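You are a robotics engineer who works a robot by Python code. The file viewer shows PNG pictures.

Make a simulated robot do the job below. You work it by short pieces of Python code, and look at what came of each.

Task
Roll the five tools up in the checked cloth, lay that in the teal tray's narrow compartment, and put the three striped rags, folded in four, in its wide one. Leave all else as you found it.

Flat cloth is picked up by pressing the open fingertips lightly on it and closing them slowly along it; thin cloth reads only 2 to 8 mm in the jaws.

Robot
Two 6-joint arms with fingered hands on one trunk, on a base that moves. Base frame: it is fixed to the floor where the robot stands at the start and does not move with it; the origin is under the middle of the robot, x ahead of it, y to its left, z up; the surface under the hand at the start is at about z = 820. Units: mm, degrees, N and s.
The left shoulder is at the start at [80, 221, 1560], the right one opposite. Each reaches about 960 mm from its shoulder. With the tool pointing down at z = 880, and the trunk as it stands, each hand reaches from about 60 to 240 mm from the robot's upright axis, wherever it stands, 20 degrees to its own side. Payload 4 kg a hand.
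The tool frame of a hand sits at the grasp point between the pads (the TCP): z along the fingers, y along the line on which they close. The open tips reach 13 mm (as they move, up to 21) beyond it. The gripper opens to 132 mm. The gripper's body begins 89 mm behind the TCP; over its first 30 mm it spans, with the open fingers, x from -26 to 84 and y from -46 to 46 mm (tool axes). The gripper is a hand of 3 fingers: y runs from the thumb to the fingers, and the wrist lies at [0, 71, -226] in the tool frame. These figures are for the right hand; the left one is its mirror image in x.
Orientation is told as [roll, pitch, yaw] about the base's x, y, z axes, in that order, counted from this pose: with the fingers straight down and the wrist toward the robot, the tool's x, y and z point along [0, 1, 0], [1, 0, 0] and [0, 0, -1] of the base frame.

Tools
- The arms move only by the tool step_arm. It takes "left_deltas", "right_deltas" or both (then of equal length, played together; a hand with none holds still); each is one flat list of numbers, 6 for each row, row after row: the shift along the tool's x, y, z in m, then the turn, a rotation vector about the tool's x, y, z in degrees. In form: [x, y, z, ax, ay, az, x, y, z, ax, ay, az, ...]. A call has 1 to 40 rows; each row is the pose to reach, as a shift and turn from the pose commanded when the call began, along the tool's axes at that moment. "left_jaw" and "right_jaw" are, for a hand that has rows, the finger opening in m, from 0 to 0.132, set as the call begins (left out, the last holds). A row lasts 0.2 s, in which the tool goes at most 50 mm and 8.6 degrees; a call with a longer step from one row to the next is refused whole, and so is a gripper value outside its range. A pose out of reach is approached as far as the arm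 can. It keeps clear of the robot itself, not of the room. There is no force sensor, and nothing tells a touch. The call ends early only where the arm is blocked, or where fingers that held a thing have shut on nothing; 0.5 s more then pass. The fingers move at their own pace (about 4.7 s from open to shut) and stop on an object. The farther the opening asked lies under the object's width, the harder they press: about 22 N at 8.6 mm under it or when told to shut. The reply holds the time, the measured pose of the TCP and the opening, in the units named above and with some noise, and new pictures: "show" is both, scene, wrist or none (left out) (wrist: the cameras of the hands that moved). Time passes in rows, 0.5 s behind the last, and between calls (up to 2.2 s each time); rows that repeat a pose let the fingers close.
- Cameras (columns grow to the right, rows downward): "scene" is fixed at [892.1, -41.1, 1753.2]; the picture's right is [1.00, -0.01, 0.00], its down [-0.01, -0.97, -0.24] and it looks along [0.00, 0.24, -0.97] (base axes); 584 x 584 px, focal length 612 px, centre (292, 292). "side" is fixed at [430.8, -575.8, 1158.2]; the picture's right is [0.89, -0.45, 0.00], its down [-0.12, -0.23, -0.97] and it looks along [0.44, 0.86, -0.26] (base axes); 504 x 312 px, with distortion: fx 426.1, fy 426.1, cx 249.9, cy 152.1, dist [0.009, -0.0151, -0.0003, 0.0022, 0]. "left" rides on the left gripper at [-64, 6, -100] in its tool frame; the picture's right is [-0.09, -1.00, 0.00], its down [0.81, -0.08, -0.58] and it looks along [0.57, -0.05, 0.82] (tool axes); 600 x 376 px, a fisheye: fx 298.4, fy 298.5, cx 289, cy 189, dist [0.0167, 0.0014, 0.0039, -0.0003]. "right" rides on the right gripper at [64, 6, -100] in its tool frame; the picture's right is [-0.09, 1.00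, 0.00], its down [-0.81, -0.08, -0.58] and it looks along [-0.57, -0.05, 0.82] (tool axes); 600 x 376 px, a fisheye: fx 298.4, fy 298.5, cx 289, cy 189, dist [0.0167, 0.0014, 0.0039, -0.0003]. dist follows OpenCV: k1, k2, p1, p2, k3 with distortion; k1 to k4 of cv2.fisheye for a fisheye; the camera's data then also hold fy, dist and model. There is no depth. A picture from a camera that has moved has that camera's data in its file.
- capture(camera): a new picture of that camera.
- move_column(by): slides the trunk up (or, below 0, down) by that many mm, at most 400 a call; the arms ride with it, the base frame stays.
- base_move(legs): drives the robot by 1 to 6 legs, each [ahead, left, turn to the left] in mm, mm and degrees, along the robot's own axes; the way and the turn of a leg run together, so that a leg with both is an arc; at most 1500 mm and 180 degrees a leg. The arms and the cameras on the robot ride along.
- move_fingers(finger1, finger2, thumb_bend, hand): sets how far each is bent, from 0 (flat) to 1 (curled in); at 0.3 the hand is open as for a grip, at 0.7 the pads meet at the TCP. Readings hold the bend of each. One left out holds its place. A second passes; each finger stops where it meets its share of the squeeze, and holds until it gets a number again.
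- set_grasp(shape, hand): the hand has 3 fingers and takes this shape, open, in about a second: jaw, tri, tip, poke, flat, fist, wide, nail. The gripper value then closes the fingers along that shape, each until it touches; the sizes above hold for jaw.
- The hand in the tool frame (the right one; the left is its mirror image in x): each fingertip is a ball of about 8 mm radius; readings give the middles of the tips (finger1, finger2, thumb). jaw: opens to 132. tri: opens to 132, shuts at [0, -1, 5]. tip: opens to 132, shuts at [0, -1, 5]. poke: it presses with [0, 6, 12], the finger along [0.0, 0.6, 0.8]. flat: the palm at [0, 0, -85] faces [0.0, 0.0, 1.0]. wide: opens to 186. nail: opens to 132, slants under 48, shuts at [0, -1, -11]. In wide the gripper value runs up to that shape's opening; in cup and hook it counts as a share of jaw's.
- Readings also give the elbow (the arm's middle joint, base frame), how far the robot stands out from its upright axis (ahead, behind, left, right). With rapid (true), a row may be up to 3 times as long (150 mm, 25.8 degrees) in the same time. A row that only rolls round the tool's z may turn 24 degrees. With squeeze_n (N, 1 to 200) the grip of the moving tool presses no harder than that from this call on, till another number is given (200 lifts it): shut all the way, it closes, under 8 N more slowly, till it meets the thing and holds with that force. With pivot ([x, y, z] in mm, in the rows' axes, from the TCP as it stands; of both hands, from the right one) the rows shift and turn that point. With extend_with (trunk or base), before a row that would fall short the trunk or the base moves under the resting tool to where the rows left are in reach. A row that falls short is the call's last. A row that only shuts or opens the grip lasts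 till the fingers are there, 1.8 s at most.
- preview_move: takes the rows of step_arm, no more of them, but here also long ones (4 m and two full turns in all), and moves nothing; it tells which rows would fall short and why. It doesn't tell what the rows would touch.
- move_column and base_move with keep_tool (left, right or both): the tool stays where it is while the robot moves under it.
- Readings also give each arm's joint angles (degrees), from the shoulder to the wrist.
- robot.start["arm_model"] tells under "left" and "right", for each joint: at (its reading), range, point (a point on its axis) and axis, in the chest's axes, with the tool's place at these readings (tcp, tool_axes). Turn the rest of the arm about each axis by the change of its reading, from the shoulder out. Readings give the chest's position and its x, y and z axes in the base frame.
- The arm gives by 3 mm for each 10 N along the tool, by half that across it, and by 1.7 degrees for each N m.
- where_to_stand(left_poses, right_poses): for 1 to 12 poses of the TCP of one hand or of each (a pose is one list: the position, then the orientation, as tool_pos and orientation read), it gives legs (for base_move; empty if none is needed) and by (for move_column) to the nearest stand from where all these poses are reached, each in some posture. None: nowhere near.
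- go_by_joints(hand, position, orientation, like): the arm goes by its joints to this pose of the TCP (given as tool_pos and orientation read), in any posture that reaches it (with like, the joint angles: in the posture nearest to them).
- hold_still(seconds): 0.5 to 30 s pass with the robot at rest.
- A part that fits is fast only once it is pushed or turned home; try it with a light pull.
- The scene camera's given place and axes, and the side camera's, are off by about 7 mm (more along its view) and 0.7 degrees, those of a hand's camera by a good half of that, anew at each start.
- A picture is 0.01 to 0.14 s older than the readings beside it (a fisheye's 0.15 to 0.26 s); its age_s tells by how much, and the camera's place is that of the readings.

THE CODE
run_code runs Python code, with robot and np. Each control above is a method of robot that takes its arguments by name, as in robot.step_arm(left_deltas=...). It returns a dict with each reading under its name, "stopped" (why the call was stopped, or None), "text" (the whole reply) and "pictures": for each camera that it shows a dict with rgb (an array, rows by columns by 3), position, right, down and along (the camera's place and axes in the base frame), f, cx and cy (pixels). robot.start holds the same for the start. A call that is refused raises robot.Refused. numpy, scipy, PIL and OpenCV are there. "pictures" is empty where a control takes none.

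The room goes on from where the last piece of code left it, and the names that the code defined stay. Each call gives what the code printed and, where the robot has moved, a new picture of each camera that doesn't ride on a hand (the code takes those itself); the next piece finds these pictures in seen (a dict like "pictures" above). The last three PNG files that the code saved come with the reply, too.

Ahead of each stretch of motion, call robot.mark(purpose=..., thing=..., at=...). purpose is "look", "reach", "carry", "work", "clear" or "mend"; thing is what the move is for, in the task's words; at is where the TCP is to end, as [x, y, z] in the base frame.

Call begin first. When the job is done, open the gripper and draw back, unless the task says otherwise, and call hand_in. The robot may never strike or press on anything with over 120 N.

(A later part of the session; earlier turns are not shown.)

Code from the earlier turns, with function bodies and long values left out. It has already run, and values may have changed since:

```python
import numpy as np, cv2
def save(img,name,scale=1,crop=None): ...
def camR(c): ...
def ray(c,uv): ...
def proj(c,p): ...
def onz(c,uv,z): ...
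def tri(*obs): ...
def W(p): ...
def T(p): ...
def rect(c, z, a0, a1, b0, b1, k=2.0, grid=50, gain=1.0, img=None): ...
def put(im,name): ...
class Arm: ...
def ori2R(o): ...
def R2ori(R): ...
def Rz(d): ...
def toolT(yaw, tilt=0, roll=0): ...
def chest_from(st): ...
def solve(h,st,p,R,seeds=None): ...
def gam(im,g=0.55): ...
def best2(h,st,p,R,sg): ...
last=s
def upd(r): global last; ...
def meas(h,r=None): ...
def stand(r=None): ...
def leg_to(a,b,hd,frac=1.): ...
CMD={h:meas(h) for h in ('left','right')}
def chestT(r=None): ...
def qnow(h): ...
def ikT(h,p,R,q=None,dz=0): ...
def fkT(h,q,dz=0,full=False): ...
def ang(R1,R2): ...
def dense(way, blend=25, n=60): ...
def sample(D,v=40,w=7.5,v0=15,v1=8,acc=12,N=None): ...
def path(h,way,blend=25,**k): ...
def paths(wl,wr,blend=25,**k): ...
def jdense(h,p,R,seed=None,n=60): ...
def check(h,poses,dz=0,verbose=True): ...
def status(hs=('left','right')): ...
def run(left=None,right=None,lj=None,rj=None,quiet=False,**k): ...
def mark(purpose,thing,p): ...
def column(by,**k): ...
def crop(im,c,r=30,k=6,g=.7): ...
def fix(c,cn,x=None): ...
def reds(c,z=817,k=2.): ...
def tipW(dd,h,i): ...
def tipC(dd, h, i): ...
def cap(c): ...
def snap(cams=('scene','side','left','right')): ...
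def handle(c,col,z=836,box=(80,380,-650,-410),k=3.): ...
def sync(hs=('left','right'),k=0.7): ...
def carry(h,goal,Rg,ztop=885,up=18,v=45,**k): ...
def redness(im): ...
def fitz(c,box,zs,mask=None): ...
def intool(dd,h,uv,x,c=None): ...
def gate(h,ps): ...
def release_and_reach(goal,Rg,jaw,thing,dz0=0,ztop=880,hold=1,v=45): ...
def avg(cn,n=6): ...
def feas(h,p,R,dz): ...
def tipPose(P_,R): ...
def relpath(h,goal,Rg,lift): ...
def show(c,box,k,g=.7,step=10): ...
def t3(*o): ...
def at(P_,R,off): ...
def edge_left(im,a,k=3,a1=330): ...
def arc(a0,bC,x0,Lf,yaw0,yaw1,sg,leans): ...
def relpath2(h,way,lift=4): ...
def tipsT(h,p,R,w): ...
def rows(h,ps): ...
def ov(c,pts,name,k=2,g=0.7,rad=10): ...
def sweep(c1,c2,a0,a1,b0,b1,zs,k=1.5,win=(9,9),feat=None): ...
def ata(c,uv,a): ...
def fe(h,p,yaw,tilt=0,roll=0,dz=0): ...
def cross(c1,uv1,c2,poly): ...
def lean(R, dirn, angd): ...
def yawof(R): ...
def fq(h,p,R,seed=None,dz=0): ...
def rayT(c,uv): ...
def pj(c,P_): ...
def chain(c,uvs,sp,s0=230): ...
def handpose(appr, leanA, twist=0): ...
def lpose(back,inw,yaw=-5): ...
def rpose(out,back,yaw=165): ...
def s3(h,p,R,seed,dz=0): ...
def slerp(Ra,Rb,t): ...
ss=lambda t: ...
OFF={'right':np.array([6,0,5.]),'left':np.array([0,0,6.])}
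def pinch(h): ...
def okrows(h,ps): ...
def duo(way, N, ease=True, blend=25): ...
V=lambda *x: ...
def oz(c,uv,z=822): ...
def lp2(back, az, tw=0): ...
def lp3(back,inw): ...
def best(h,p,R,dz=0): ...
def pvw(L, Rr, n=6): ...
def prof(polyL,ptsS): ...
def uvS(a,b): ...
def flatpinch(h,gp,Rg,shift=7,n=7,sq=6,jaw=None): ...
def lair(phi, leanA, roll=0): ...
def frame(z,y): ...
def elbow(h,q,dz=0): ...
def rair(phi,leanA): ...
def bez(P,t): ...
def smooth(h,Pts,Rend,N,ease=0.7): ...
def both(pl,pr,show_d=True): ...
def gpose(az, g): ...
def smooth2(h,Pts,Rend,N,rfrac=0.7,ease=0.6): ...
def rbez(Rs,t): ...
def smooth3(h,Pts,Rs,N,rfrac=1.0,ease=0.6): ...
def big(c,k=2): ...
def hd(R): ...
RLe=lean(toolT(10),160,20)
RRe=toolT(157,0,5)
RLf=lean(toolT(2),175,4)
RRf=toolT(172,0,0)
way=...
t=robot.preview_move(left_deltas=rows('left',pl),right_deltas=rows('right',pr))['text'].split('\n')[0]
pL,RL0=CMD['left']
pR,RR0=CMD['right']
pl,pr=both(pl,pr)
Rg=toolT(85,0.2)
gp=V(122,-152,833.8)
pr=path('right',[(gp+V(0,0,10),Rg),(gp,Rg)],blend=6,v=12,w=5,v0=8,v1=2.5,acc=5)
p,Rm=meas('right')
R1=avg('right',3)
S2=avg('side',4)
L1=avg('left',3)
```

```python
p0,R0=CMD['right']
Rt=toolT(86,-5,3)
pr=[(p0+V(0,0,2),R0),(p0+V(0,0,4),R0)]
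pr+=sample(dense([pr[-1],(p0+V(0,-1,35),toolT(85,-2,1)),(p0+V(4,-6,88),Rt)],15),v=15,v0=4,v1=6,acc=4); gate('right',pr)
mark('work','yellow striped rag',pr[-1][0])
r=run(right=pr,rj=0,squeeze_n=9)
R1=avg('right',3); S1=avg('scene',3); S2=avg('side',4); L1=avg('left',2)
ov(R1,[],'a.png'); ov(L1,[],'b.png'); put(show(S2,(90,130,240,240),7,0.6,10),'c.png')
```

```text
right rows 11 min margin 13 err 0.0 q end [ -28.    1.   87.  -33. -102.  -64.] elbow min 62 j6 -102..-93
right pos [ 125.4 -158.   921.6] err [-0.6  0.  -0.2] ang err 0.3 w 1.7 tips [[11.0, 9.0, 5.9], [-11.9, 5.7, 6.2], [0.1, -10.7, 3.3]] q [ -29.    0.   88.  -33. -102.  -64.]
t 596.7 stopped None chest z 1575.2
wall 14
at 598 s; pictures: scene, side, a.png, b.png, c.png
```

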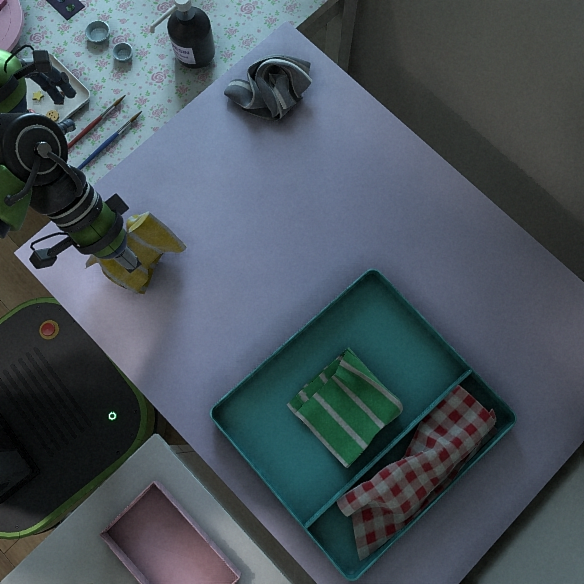

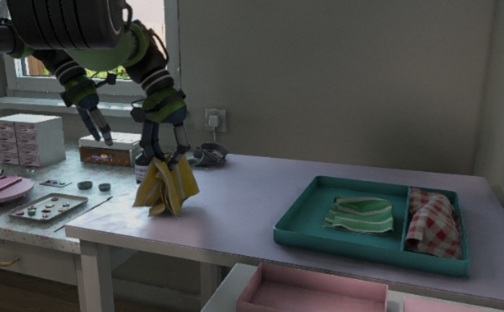

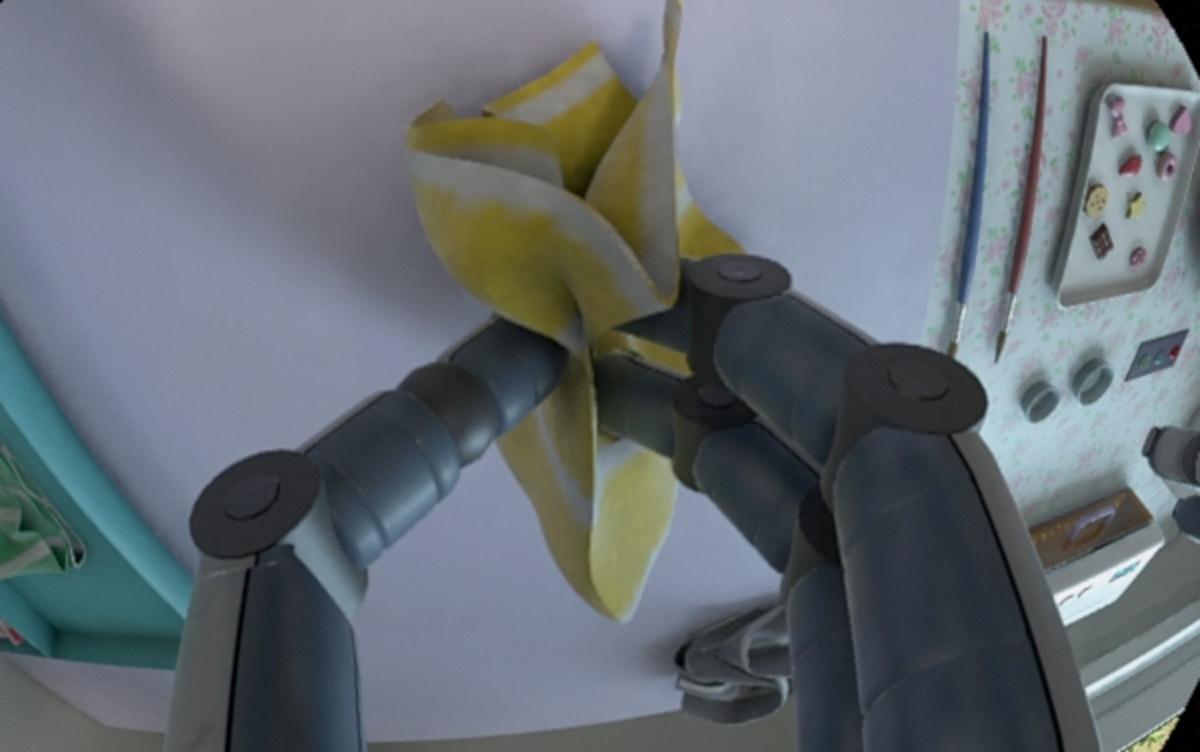

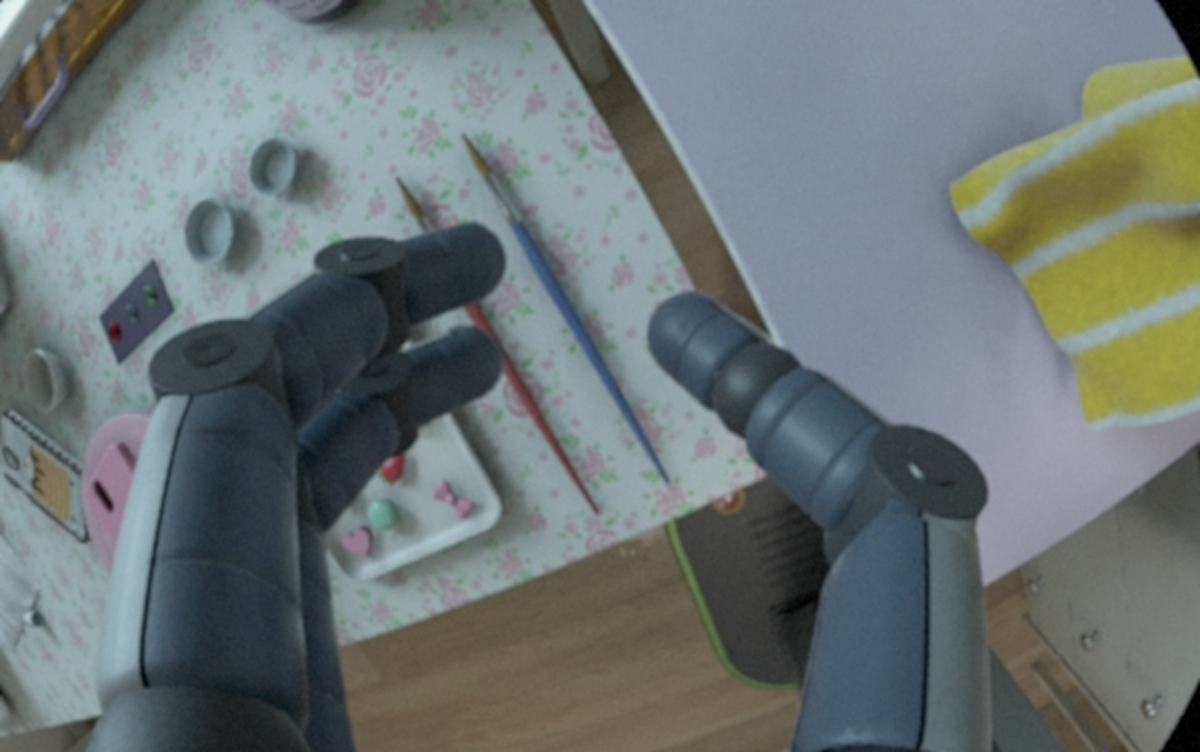

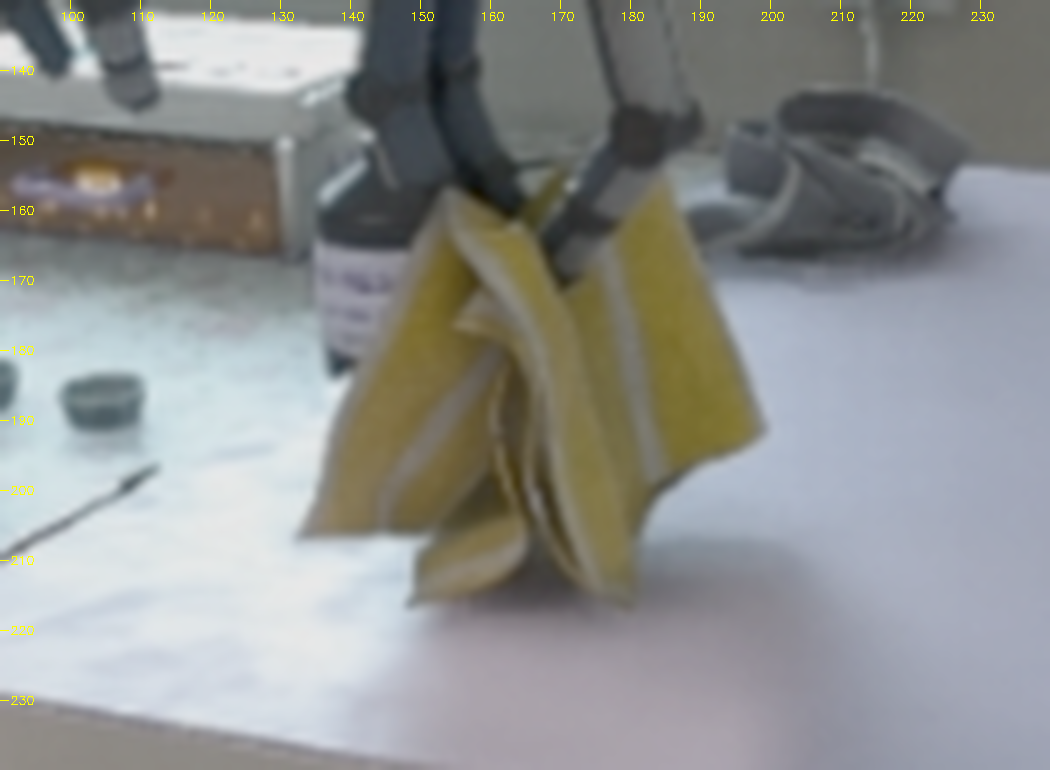

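```python
Rc=toolT(90,-10,6)
pr=path('right',[(V(165,-190,952),toolT(88,-9,6)),(V(302,-345,955),Rc)],blend=45,v=24,w=5,v0=6,v1=3,acc=4); gate('right',pr)
mark('carry','yellow striped rag',V(292,-532,850))
r=run(right=pr)
column(-134,keep_tool='both'); sync(k=0.7); status()
R1=avg('right',3); S1=avg('scene',3); S2=avg('side',4)
ov(R1,[],'a.png'); put(show(S1,(230,200,400,350),6.5,0.7,10),'b.png'); put(show(S2,(225,110,345,230),8,0.6,10),'c.png')
```

```text
right rows 16 min margin 14 err 0.0 q end [  1.  22.  65. -30. -80. -90.] elbow min 65 j6 -101..-80
right pos [ 301.7 -344.9  954.6] err [-0.3  0.1 -0.4] ang err 0.2 w 1.7 tips [[11.0, 9.0, 5.9], [-11.9, 5.7, 6.2], [0.1, -10.7, 3.3]] q [  1.  21.  67. -30. -80. -91.]
t 601.1 stopped None chest z 1575.2
wall 18
left pos [200.8  44.2 946.4] err [ 0.2 -0.2  0.4] ang err 0.1 w 28.6 tips [[-12.6, 22.5, 6.0], [12.1, 21.0, 5.0], [-0.5, -22.9, 4.1]] q [  -5.   -4.  117.   37. -104.   69.]
right pos [ 302.  -345.3  955.3] err [-0.  -0.1  0.1] ang err 0.1 w 1.7 tips [[11.0, 9.0, 5.9], [-11.9, 5.7, 6.2], [0.1, -10.7, 3.3]] q [   1.   22.   88.  -30.  -99. -101.]
t 604.3 stopped None chest z 1442.2
at 604 s; pictures: scene, side, a.png, b.png, c.png
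```

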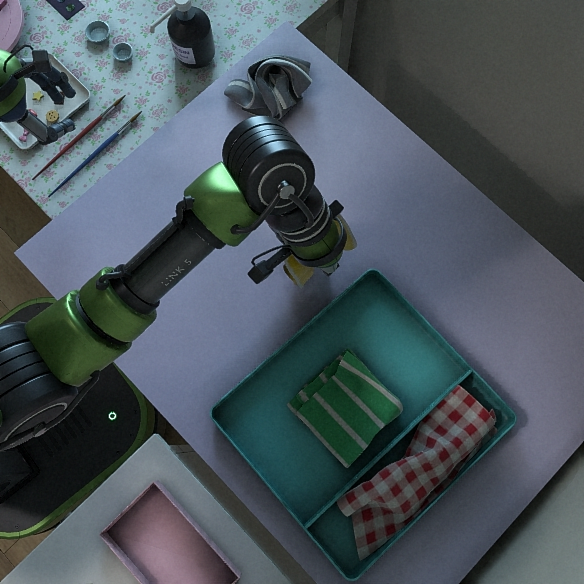

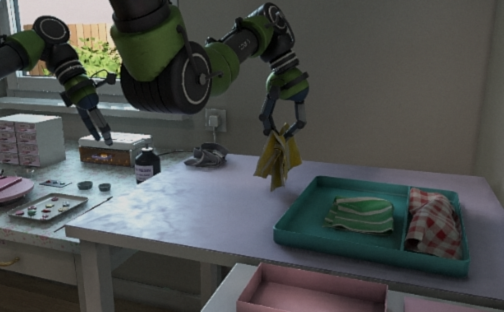

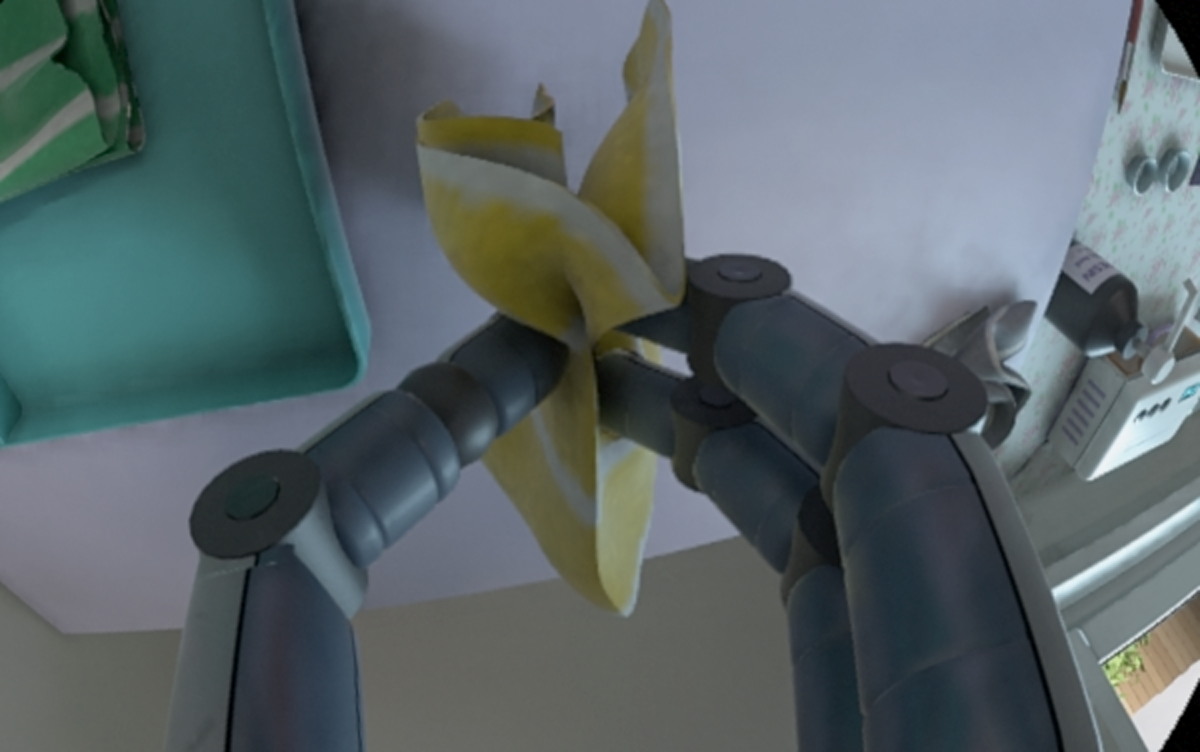

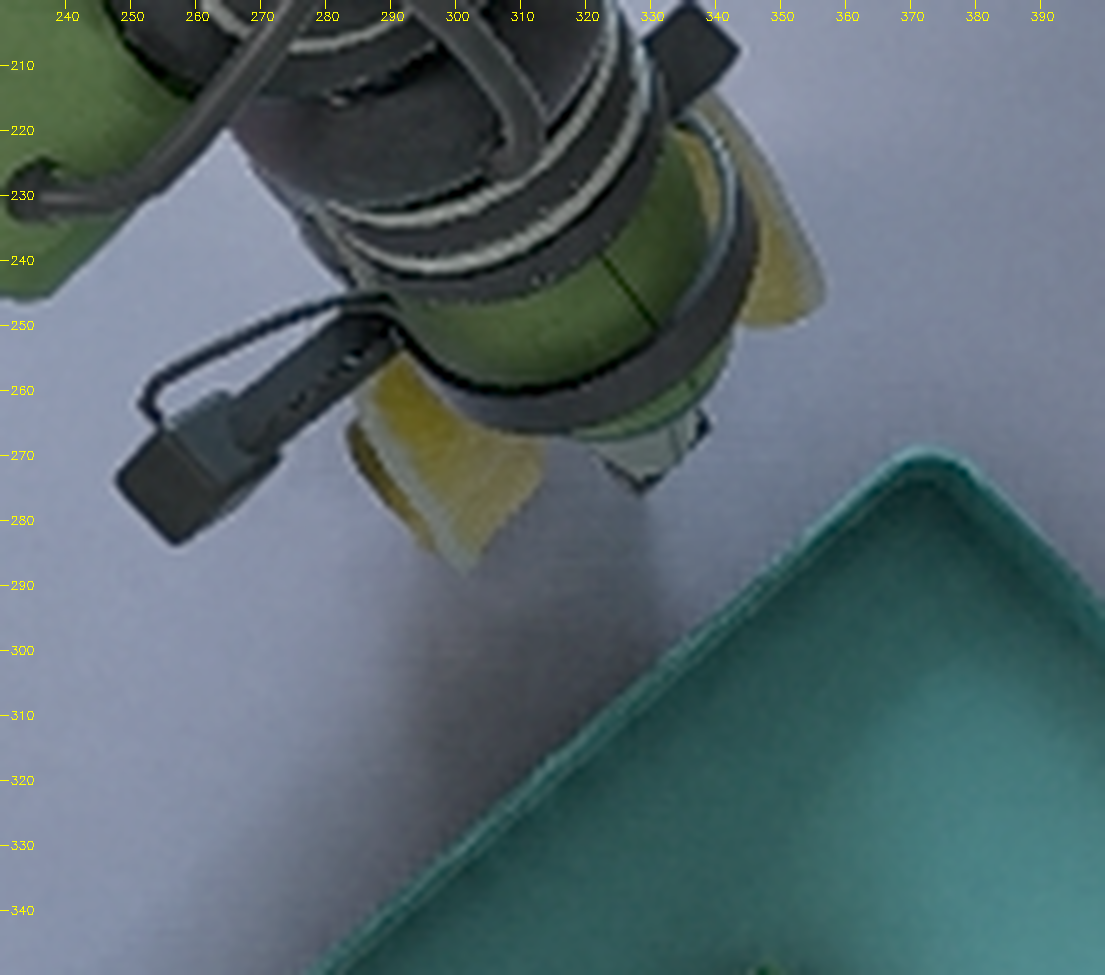

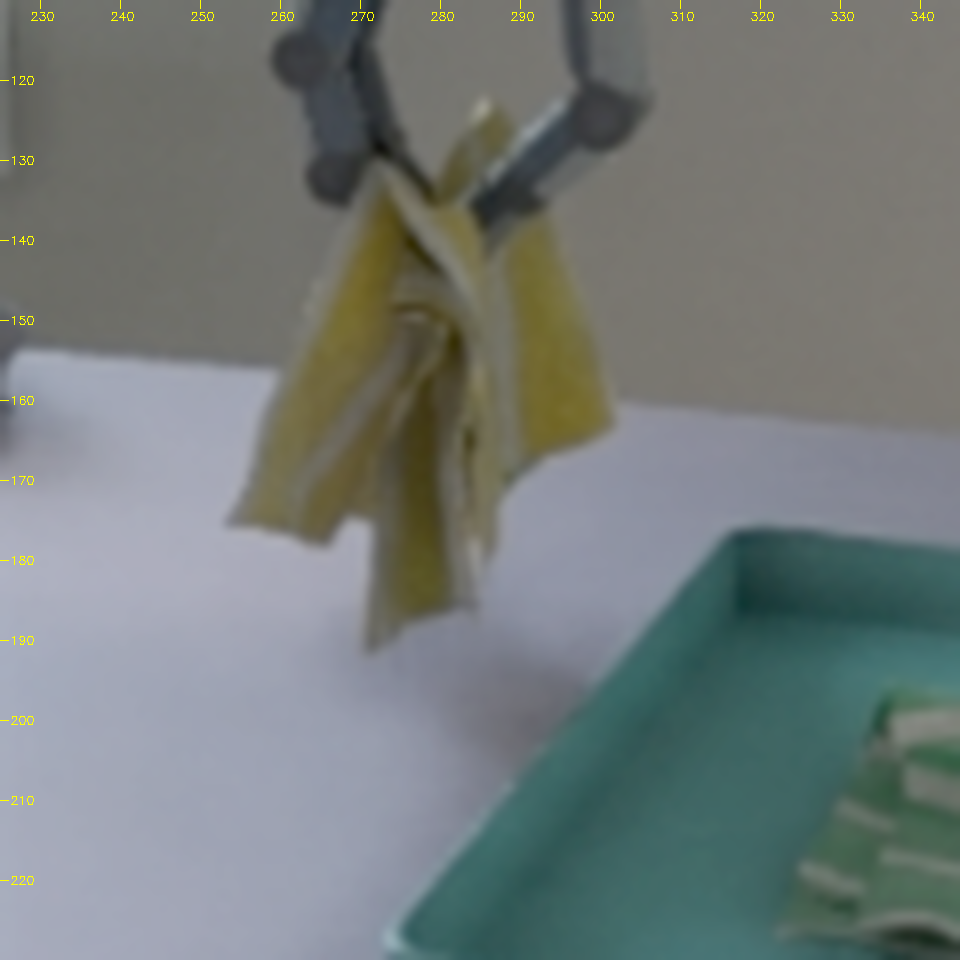

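```python
print('inner L',t3((R1,(270,42)),(S2,(271,191))))
print('outer L',t3((R1,(328,0)),(S2,(253.5,175.5))))
print('inner R',t3((R1,(222,51)),(S2,(284,186))))
print('outer R',t3((S1,(302,288)),(S2,(286,181))))
print('far R',t3((S1,(357,246)),(S2,(302,163))))
print('far top',t3((R1,(313,308)),(S2,(286,122))))
print('near top',t3((R1,(338,152)),(S2,(272,130))))
print('tray corner',oz(S1,(372,272),850),oz(R1,(180,190),850),'floor',oz(R1,(165,180),824))
print(pinch('right'))
```

```text
inner L (array([ 281.7, -333.9,  833.1]), [0.3, 0.3])
outer L (array([ 251.5, -303.6,  875.3]), [1.0, 1.0])
inner R (array([ 278.4, -365.3,  849.7]), [0.2, 0.2])
outer R (array([ 273.7, -370.4,  863.4]), [0.2, 0.2])
far R (array([ 373.4, -383.7,  879. ]), [0.1, 0.1])
far top (array([ 362.3, -344. ,  977.6]), [0.9, 0.9])
near top (array([ 281.2, -334. ,  973.9]), [0.8, 0.8])
tray corner [ 369.1 -423.7  850. ] [ 379.  -421.7  850. ] floor [ 384.6 -440.7  824. ]
[ 302.5 -344.3  950.3]
at 604 s; pictures: none, as the robot has not moved
```

```python
OFF['right']=V(0,-2,5)
Ra=toolT(90,-20,3); Rb=toolT(90,-24,0); Re=toolT(88,-26,0)
way=[at(V(282,-352,938),Ra,OFF['right']),at(V(274,-380,907),Rb,OFF['right']),at(V(277,-432,901),Rb,OFF['right']),at(V(283,-472,886),Rb,OFF['right']),at(V(288,-506,862),Re,OFF['right']),at(V(290,-536,845),Re,OFF['right'])]
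pr=path('right',way,blend=18,v=15,w=4,v0=6,v1=4,acc=4); gate('right',pr)
t=robot.preview_move(right_deltas=rows('right',pr))['text'].split('\n')[0]; print(t)
if t.startswith('every'):
    r=run(right=pr)
    R1=avg('right',3); S1=avg('scene',3); S2=avg('side',4)
    ov(R1,[],'a.png'); put(rect(S1,828,180,400,-640,-390,4,20,1.2),'b.png'); put(show(S2,(290,140,440,250),7,0.6,10),'c.png')
```

```text
right rows 19 min margin 15 err 0.0 q end [  26.   43.   35.  -13.  -71. -115.] elbow min 35 j6 -100..-71
every row is in reach
right pos [ 290.4 -536.7  849.5] err [ 0.4 -0.3 -0.9] ang err 0.4 w 1.8 tips [[11.0, 9.0, 5.9], [-11.9, 5.7, 6.2], [0.1, -10.7, 3.3]] q [  26.   42.   37.  -12.  -72. -116.]
t 608.7 stopped None chest z 1442.2
wall 23
at 609 s; pictures: scene, side, a.png, b.png, c.png
```

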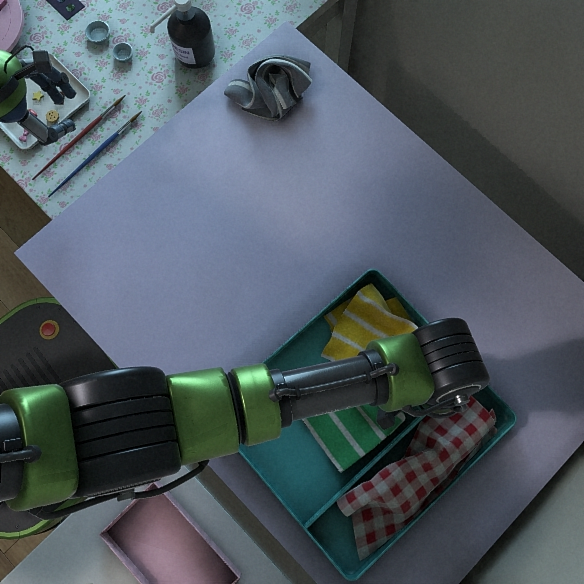

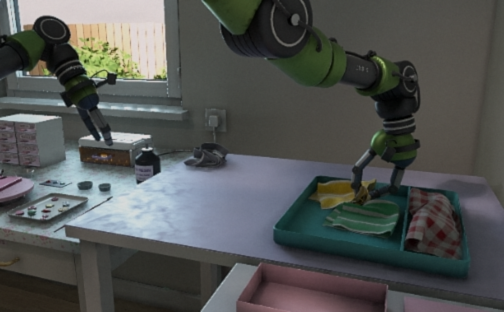

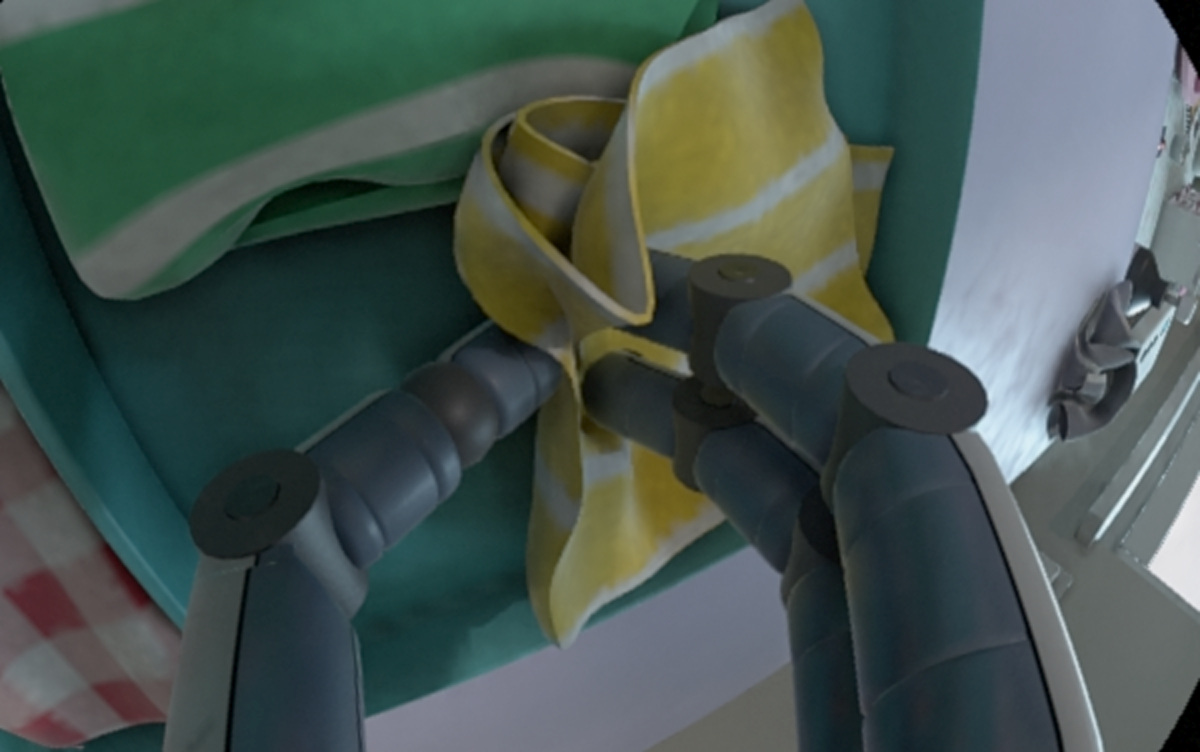

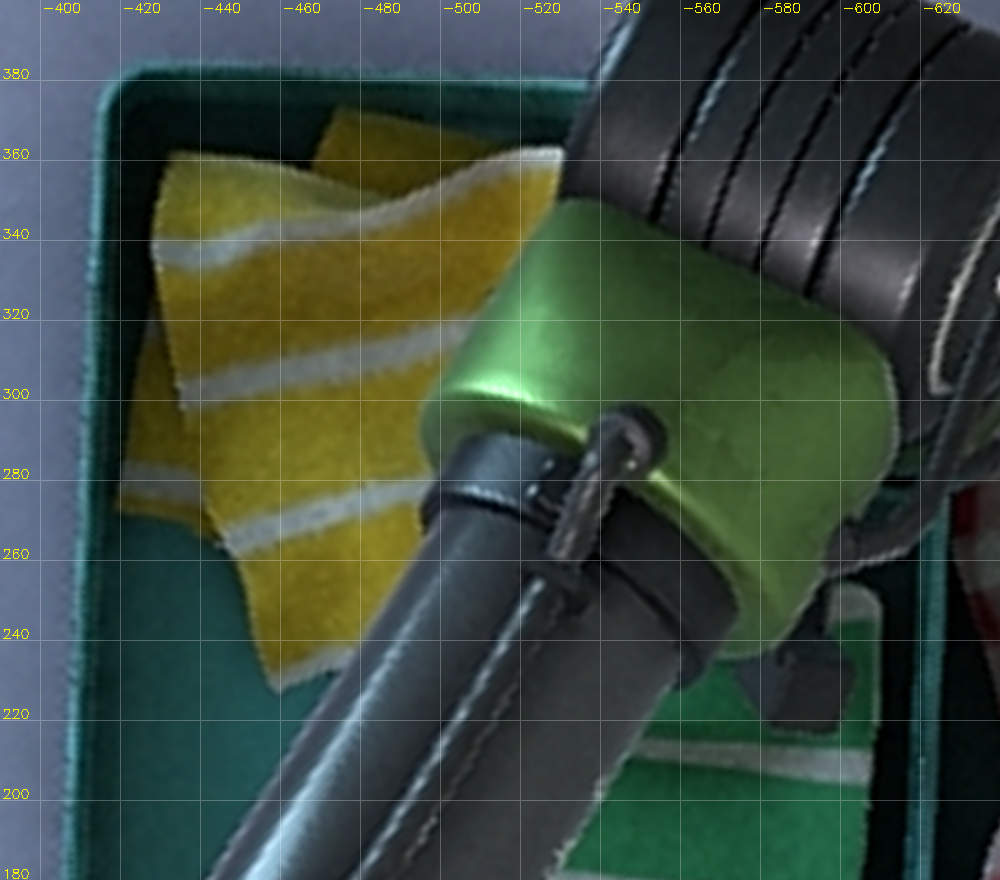

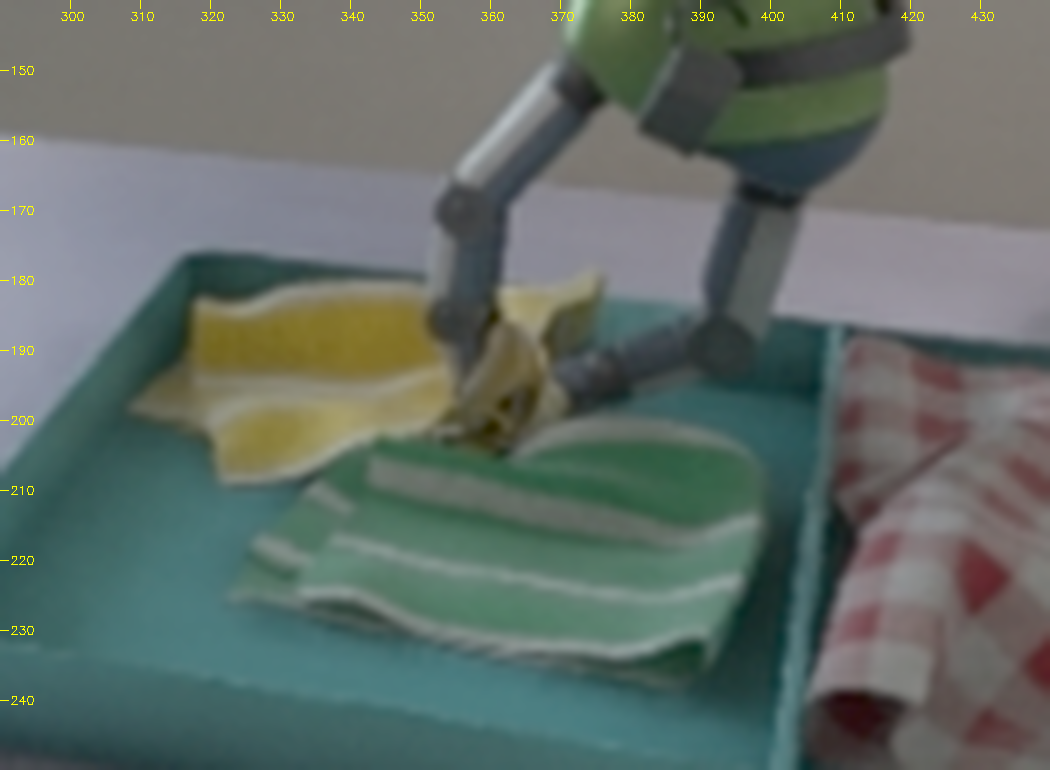

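```python
p0,R0=CMD['right']
pr=[(p0+V(0,-d_,z_),toolT(88,tl,0)) for d_,z_,tl in ((0,0,-25),(1,0,-23),(5,-1,-20),(12,-2,-16),(21,-3,-11),(30,-3,-7),(38,-2,-5),(44,6,-5))]
pr+=sample(dense([pr[-1],(p0+V(0,-50,45),toolT(88,-6,2)),(V(285,-540,945),toolT(90,-8,8)),(V(300,-400,975),toolT(100,-8,16))],25),v=28,w=6,v0=12,v1=8,acc=6); gate('right',pr)
print(okrows('right',pr))
t=robot.preview_move(right_deltas=rows('right',pr))['text'].split('\n')[0]; print(t)
if t.startswith('every'):
    mark('clear','yellow striped rag',pr[-1][0])
    r=run(right=pr,rj=22)
    R1=avg('right',3); S1=avg('scene',4); S2=avg('side',5)
    ov(R1,[],'a.png'); put(rect(S1,828,100,400,-640,-390,3.6,20,1.2),'b.png'); put(show(S2,(290,150,440,250),7,0.6,10),'c.png')
```

```text
right rows 20 min margin 27 err 0.0 q end [   8.   18.   96.  -24.  -88. -111.] elbow min 37 j6 -88..-69
(np.float64(27.3), np.float64(5.0))
every row is in reach
right pos [ 300.4 -399.9  974.8] err [ 0.4  0.1 -0.2] ang err 0.2 w 21.7 tips [[11.8, 18.6, 4.8], [-11.7, 20.0, 5.7], [0.5, -19.7, 3.7]] q [   9.   17.   97.  -24.  -88. -111.]
t 613.3 stopped None chest z 1442.2
wall 13
at 613 s; pictures: scene, side, a.png, b.png, c.png
```

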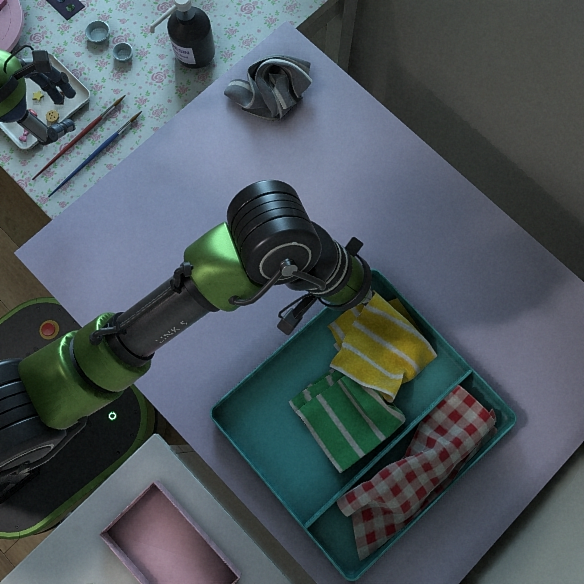

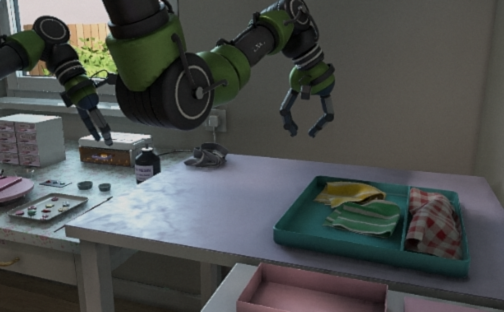

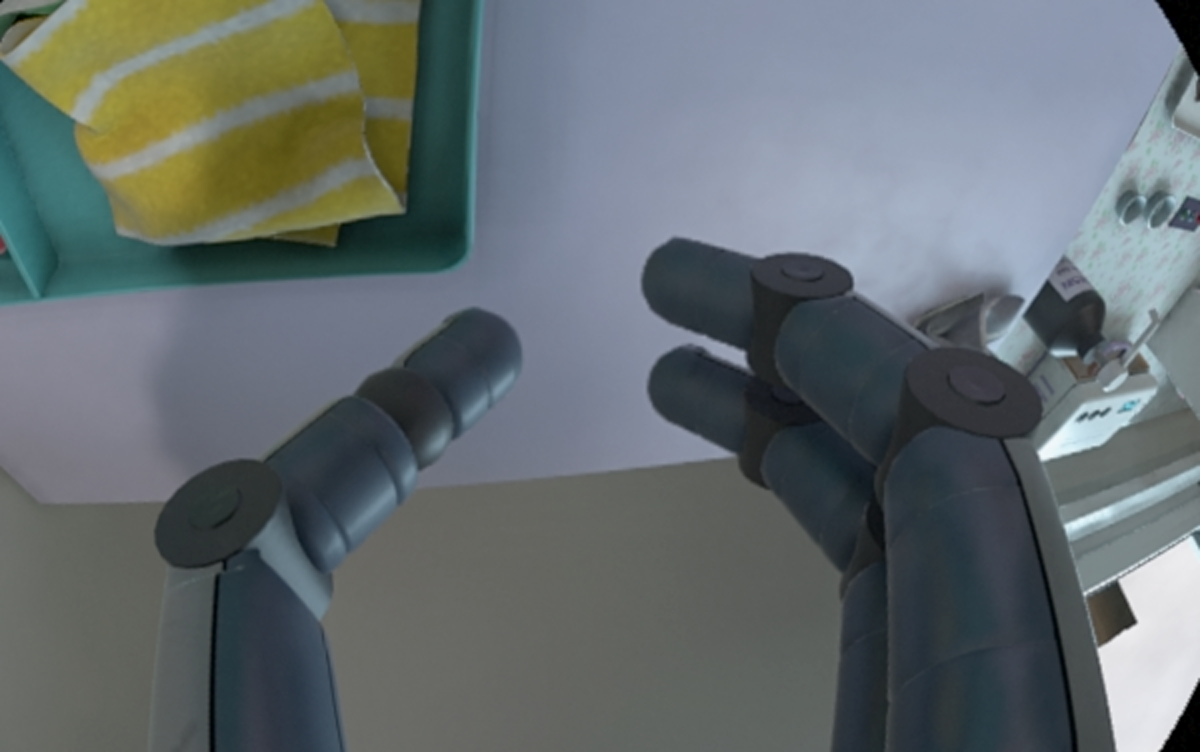

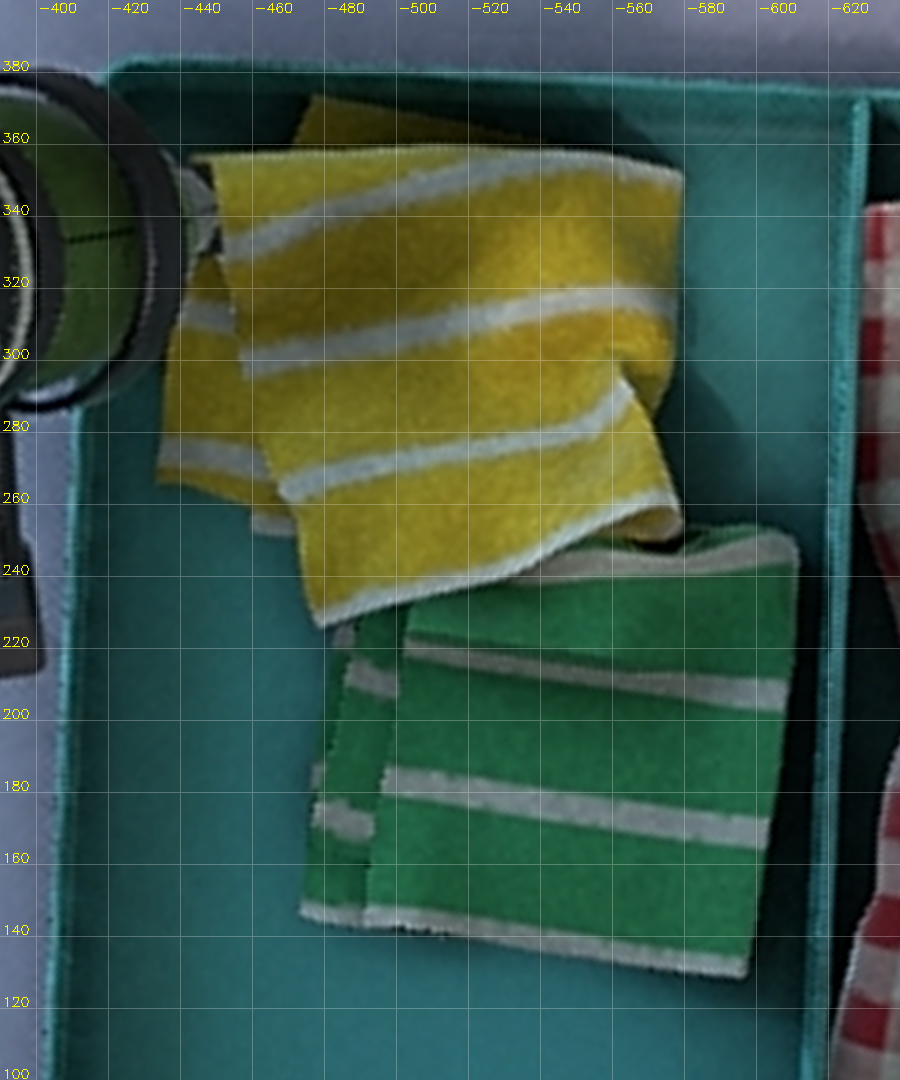

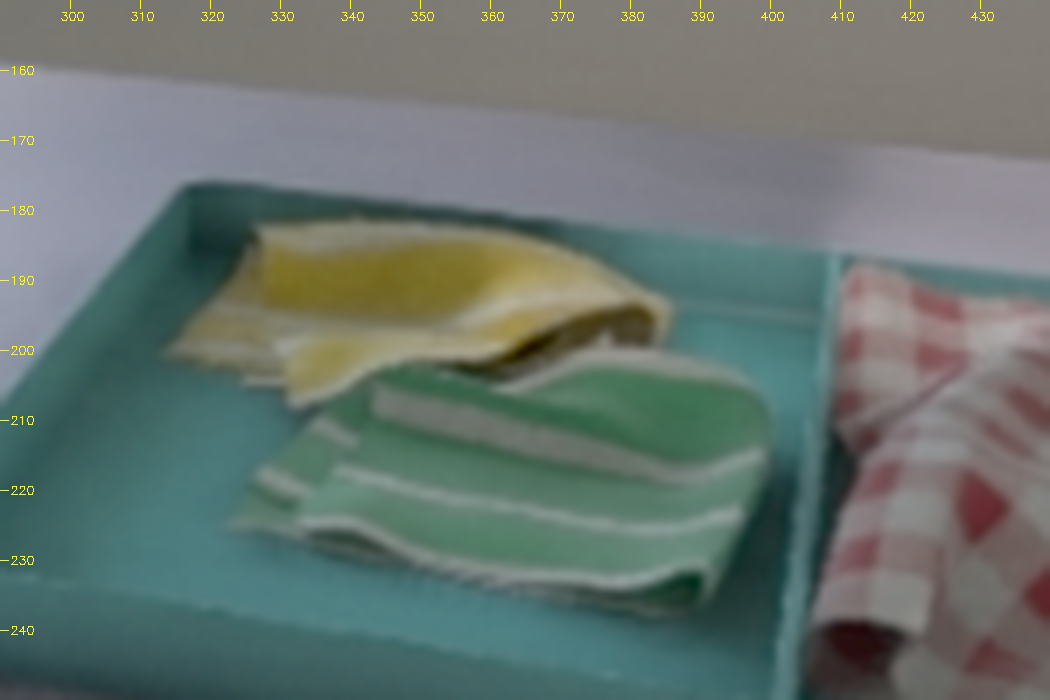

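```python
S1=avg('scene',8); S2=avg('side',10)
put(show(S1,(315,285,445,410),8,0.7,10),'a.png'); put(show(S2,(305,172,395,215),12,0.6,5),'b.png')
for y in (42,30,55):
    print(y,[s3('right',(259,-463,z),toolT(y,tl),None,0) for z,tl in ((838,4),(870,0),(870,-6))])
for y in (-138,):
    print(y,[s3('right',(259,-463,z),toolT(y,tl),[20,30,60,20,-50,110],0) for z,tl in ((838,-4),(870,0))])
```

```text
42 ['44/-37/-104/-58', '57/-35/-109/-64', '63/-31/-107/-65']
30 ['36/-31/-107/-47', '53/-31/-113/-53', '60/-27/-112/-54']
55 ['52/-41/-99/-69', '62/-38/-103/-75', '66/-33/-102/-77']
-138 ['69/34/-78/106', '75/38/-82/107']
at 613 s; pictures: a.png, b.png
```

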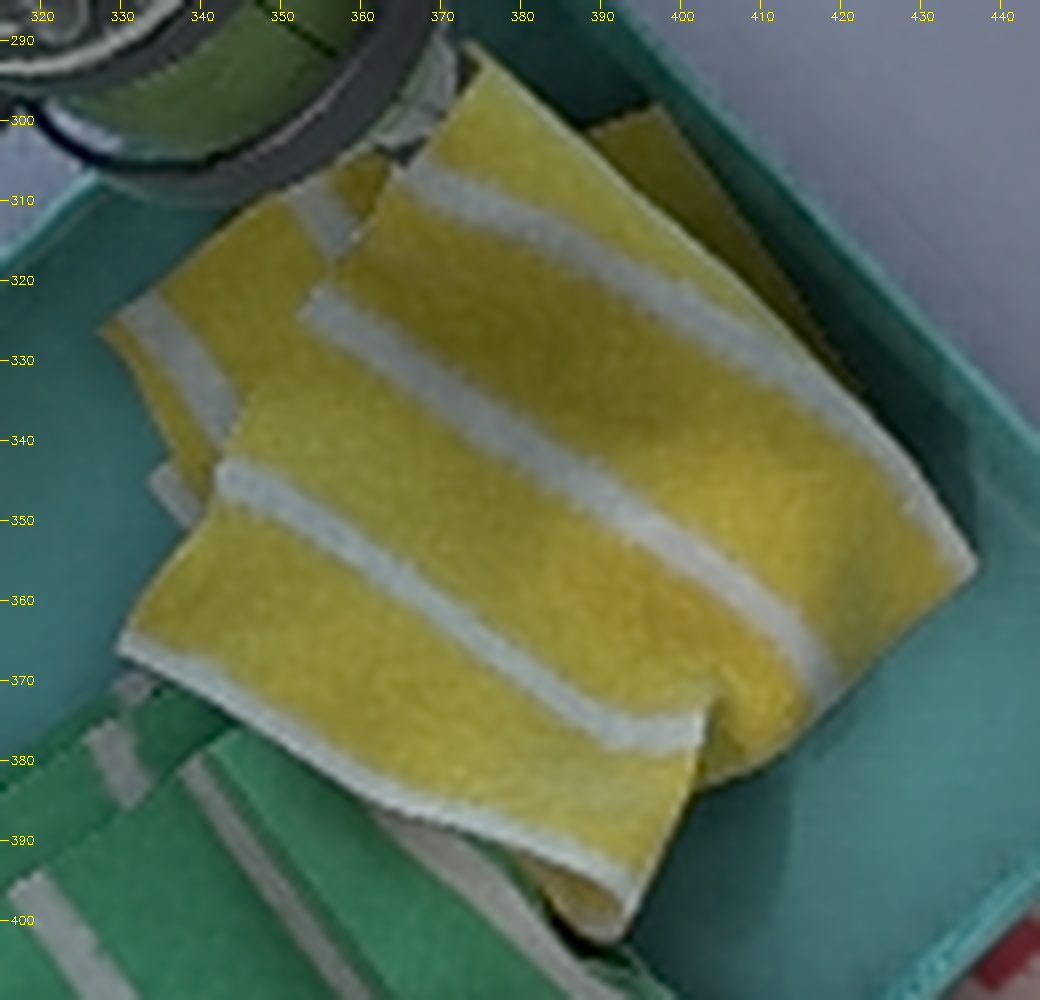

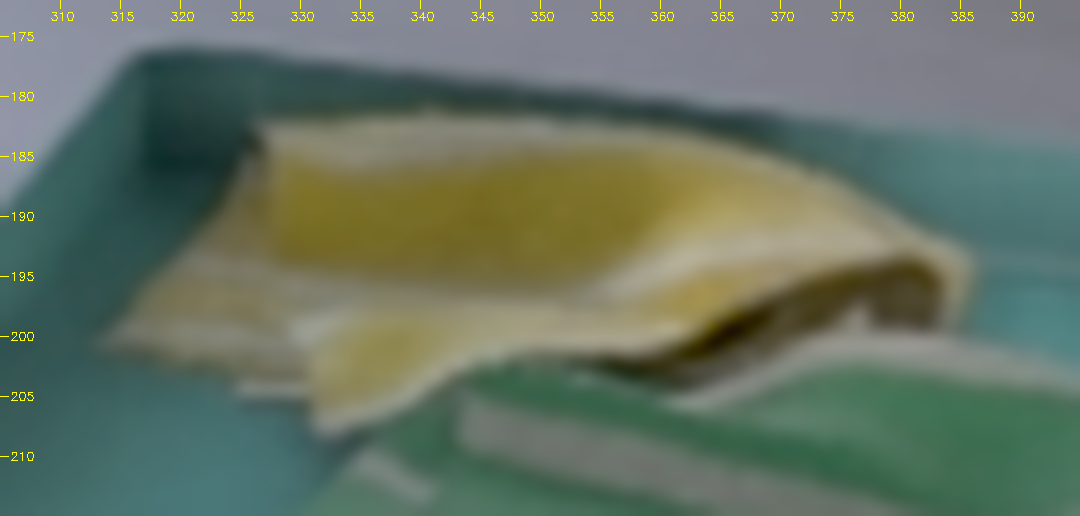

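```python
for nm,a_,b_ in (('T',(329.7,366),(331.5,208.5)),('S',(327.3,326.3),(313,201)),('B',(333.5,345),(325,204.5)),('stripe1 end',(341.8,344),(329,199.5)),('farL',(373.3,290.3),(326,182.3)),('centre',(437.3,355.5),(385.5,194.5)),('nearR top',(395,396),(382,194.5))):
    print(nm,t3((S1,a_),(S2,b_)))
edge=[(329.7,366),(345,376),(360,384),(375,388.5),(388,394),(394,398)]
for uv in [(337,207.3),(342,203.5),(350,202),(358,201.5),(365,198.5),(372,195.5)]: print(uv,cross(S2,uv,S1,edge))
print(oz(R1,(201,107),845),oz(R1,(208,2),826))
```

```text
T (array([ 225.6, -478.7,  831.6]), [0.3, 0.3])
S (array([ 266. , -433.3,  827.4]), [0.0, 0.0])
B (array([ 252.5, -460.7,  828.1]), [0.7, 0.7])
stripe1 end (array([ 260.9, -468.1,  837.1]), [0.1, 0.1])
farL (array([ 351.7, -445.2,  844.3]), [0.9, 0.9])
centre (array([ 351.5, -578.9,  830.6]), [0.2, 0.2])
nearR top (array([ 257.8, -573.7,  862.3]), [0.5, 0.5])
(337, 207.3) (array([ 227.5, -489.5,  834.9]), 0.1)
(342, 203.5) (array([ 228.3, -498.8,  844.1]), 0.2)
(350, 202) (array([ 231.9, -513.9,  847.9]), 0.2)
(358, 201.5) (array([ 237. , -529.3,  849.1]), 0.1)
(365, 198.5) (array([ 243.3, -542. ,  854.9]), 0.1)
(372, 195.5) (array([ 248.5, -554.7,  861. ]), 0.1)
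[ 355.6 -443.4  845. ] [ 277.3 -433.9  826. ]
at 613 s; pictures: none, as the robot has not moved
```

```python
Rq=lean(toolT(-8),180,28); TH=np.array(last['right_fingertips'][2],float); TH=V(0,-19.5,4)
q0=V(276,-441,833.6)
pq=at(q0+V(0,0,16),Rq,TH)
for t_ in tipsT('right',at(q0,Rq,TH)[0],Rq,22): print(t_.round(1))
print(s3('right',pq[0],Rq,None),s3('right',pq[0]+V(-26,-10,-16),Rq,None))
pr=path('right',[(V(290,-435,915),lean(toolT(28),185,24)),pq],blend=30,v=18,w=8,v0=8,v1=5,acc=5); gate('right',pr)
t=robot.preview_move(right_deltas=rows('right',pr))['text'].split('\n')[0]; print(t)
if t.startswith('every'):
    mark('mend','yellow striped rag',at(q0,Rq,TH)[0])
    r=run(right=pr)
    R1=avg('right',4); S2=avg('side',4)
    ov(R1,[q0-V(0,0,8),V(266,-433.3,827.4),V(252.5,-460.7,828.1),V(225.6,-478.7,831.6)],'a.png'); put(rect(R1,826,200,340,-520,-400,7,20,1.3),'b.png'); put(show(S2,(280,130,420,240),7,0.6,10),'c.png')
```

```text
[ 311.6 -434.5  851.4]
[ 308.7 -458.2  849.8]
[ 276.4 -441.1  833.8]
72/0/-107/-15 74/0/-106/-17
right rows 16 min margin 6 err 0.0 q end [  17.   22.   72.    0. -107.  -15.] elbow min 72 j6 -109..-88
every row is in reach
right pos [ 291.1 -443.8  861.2] err [-0.1 -0.1 -1. ] ang err 0.2 w 21.7 tips [[11.8, 18.6, 4.8], [-11.7, 20.0, 5.7], [0.5, -19.7, 3.7]] q [  17.   21.   73.    0. -107.  -15.]
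t 617.1 stopped None chest z 1442.2
wall 4
at 617 s; pictures: scene, side, a.png, b.png, c.png
```

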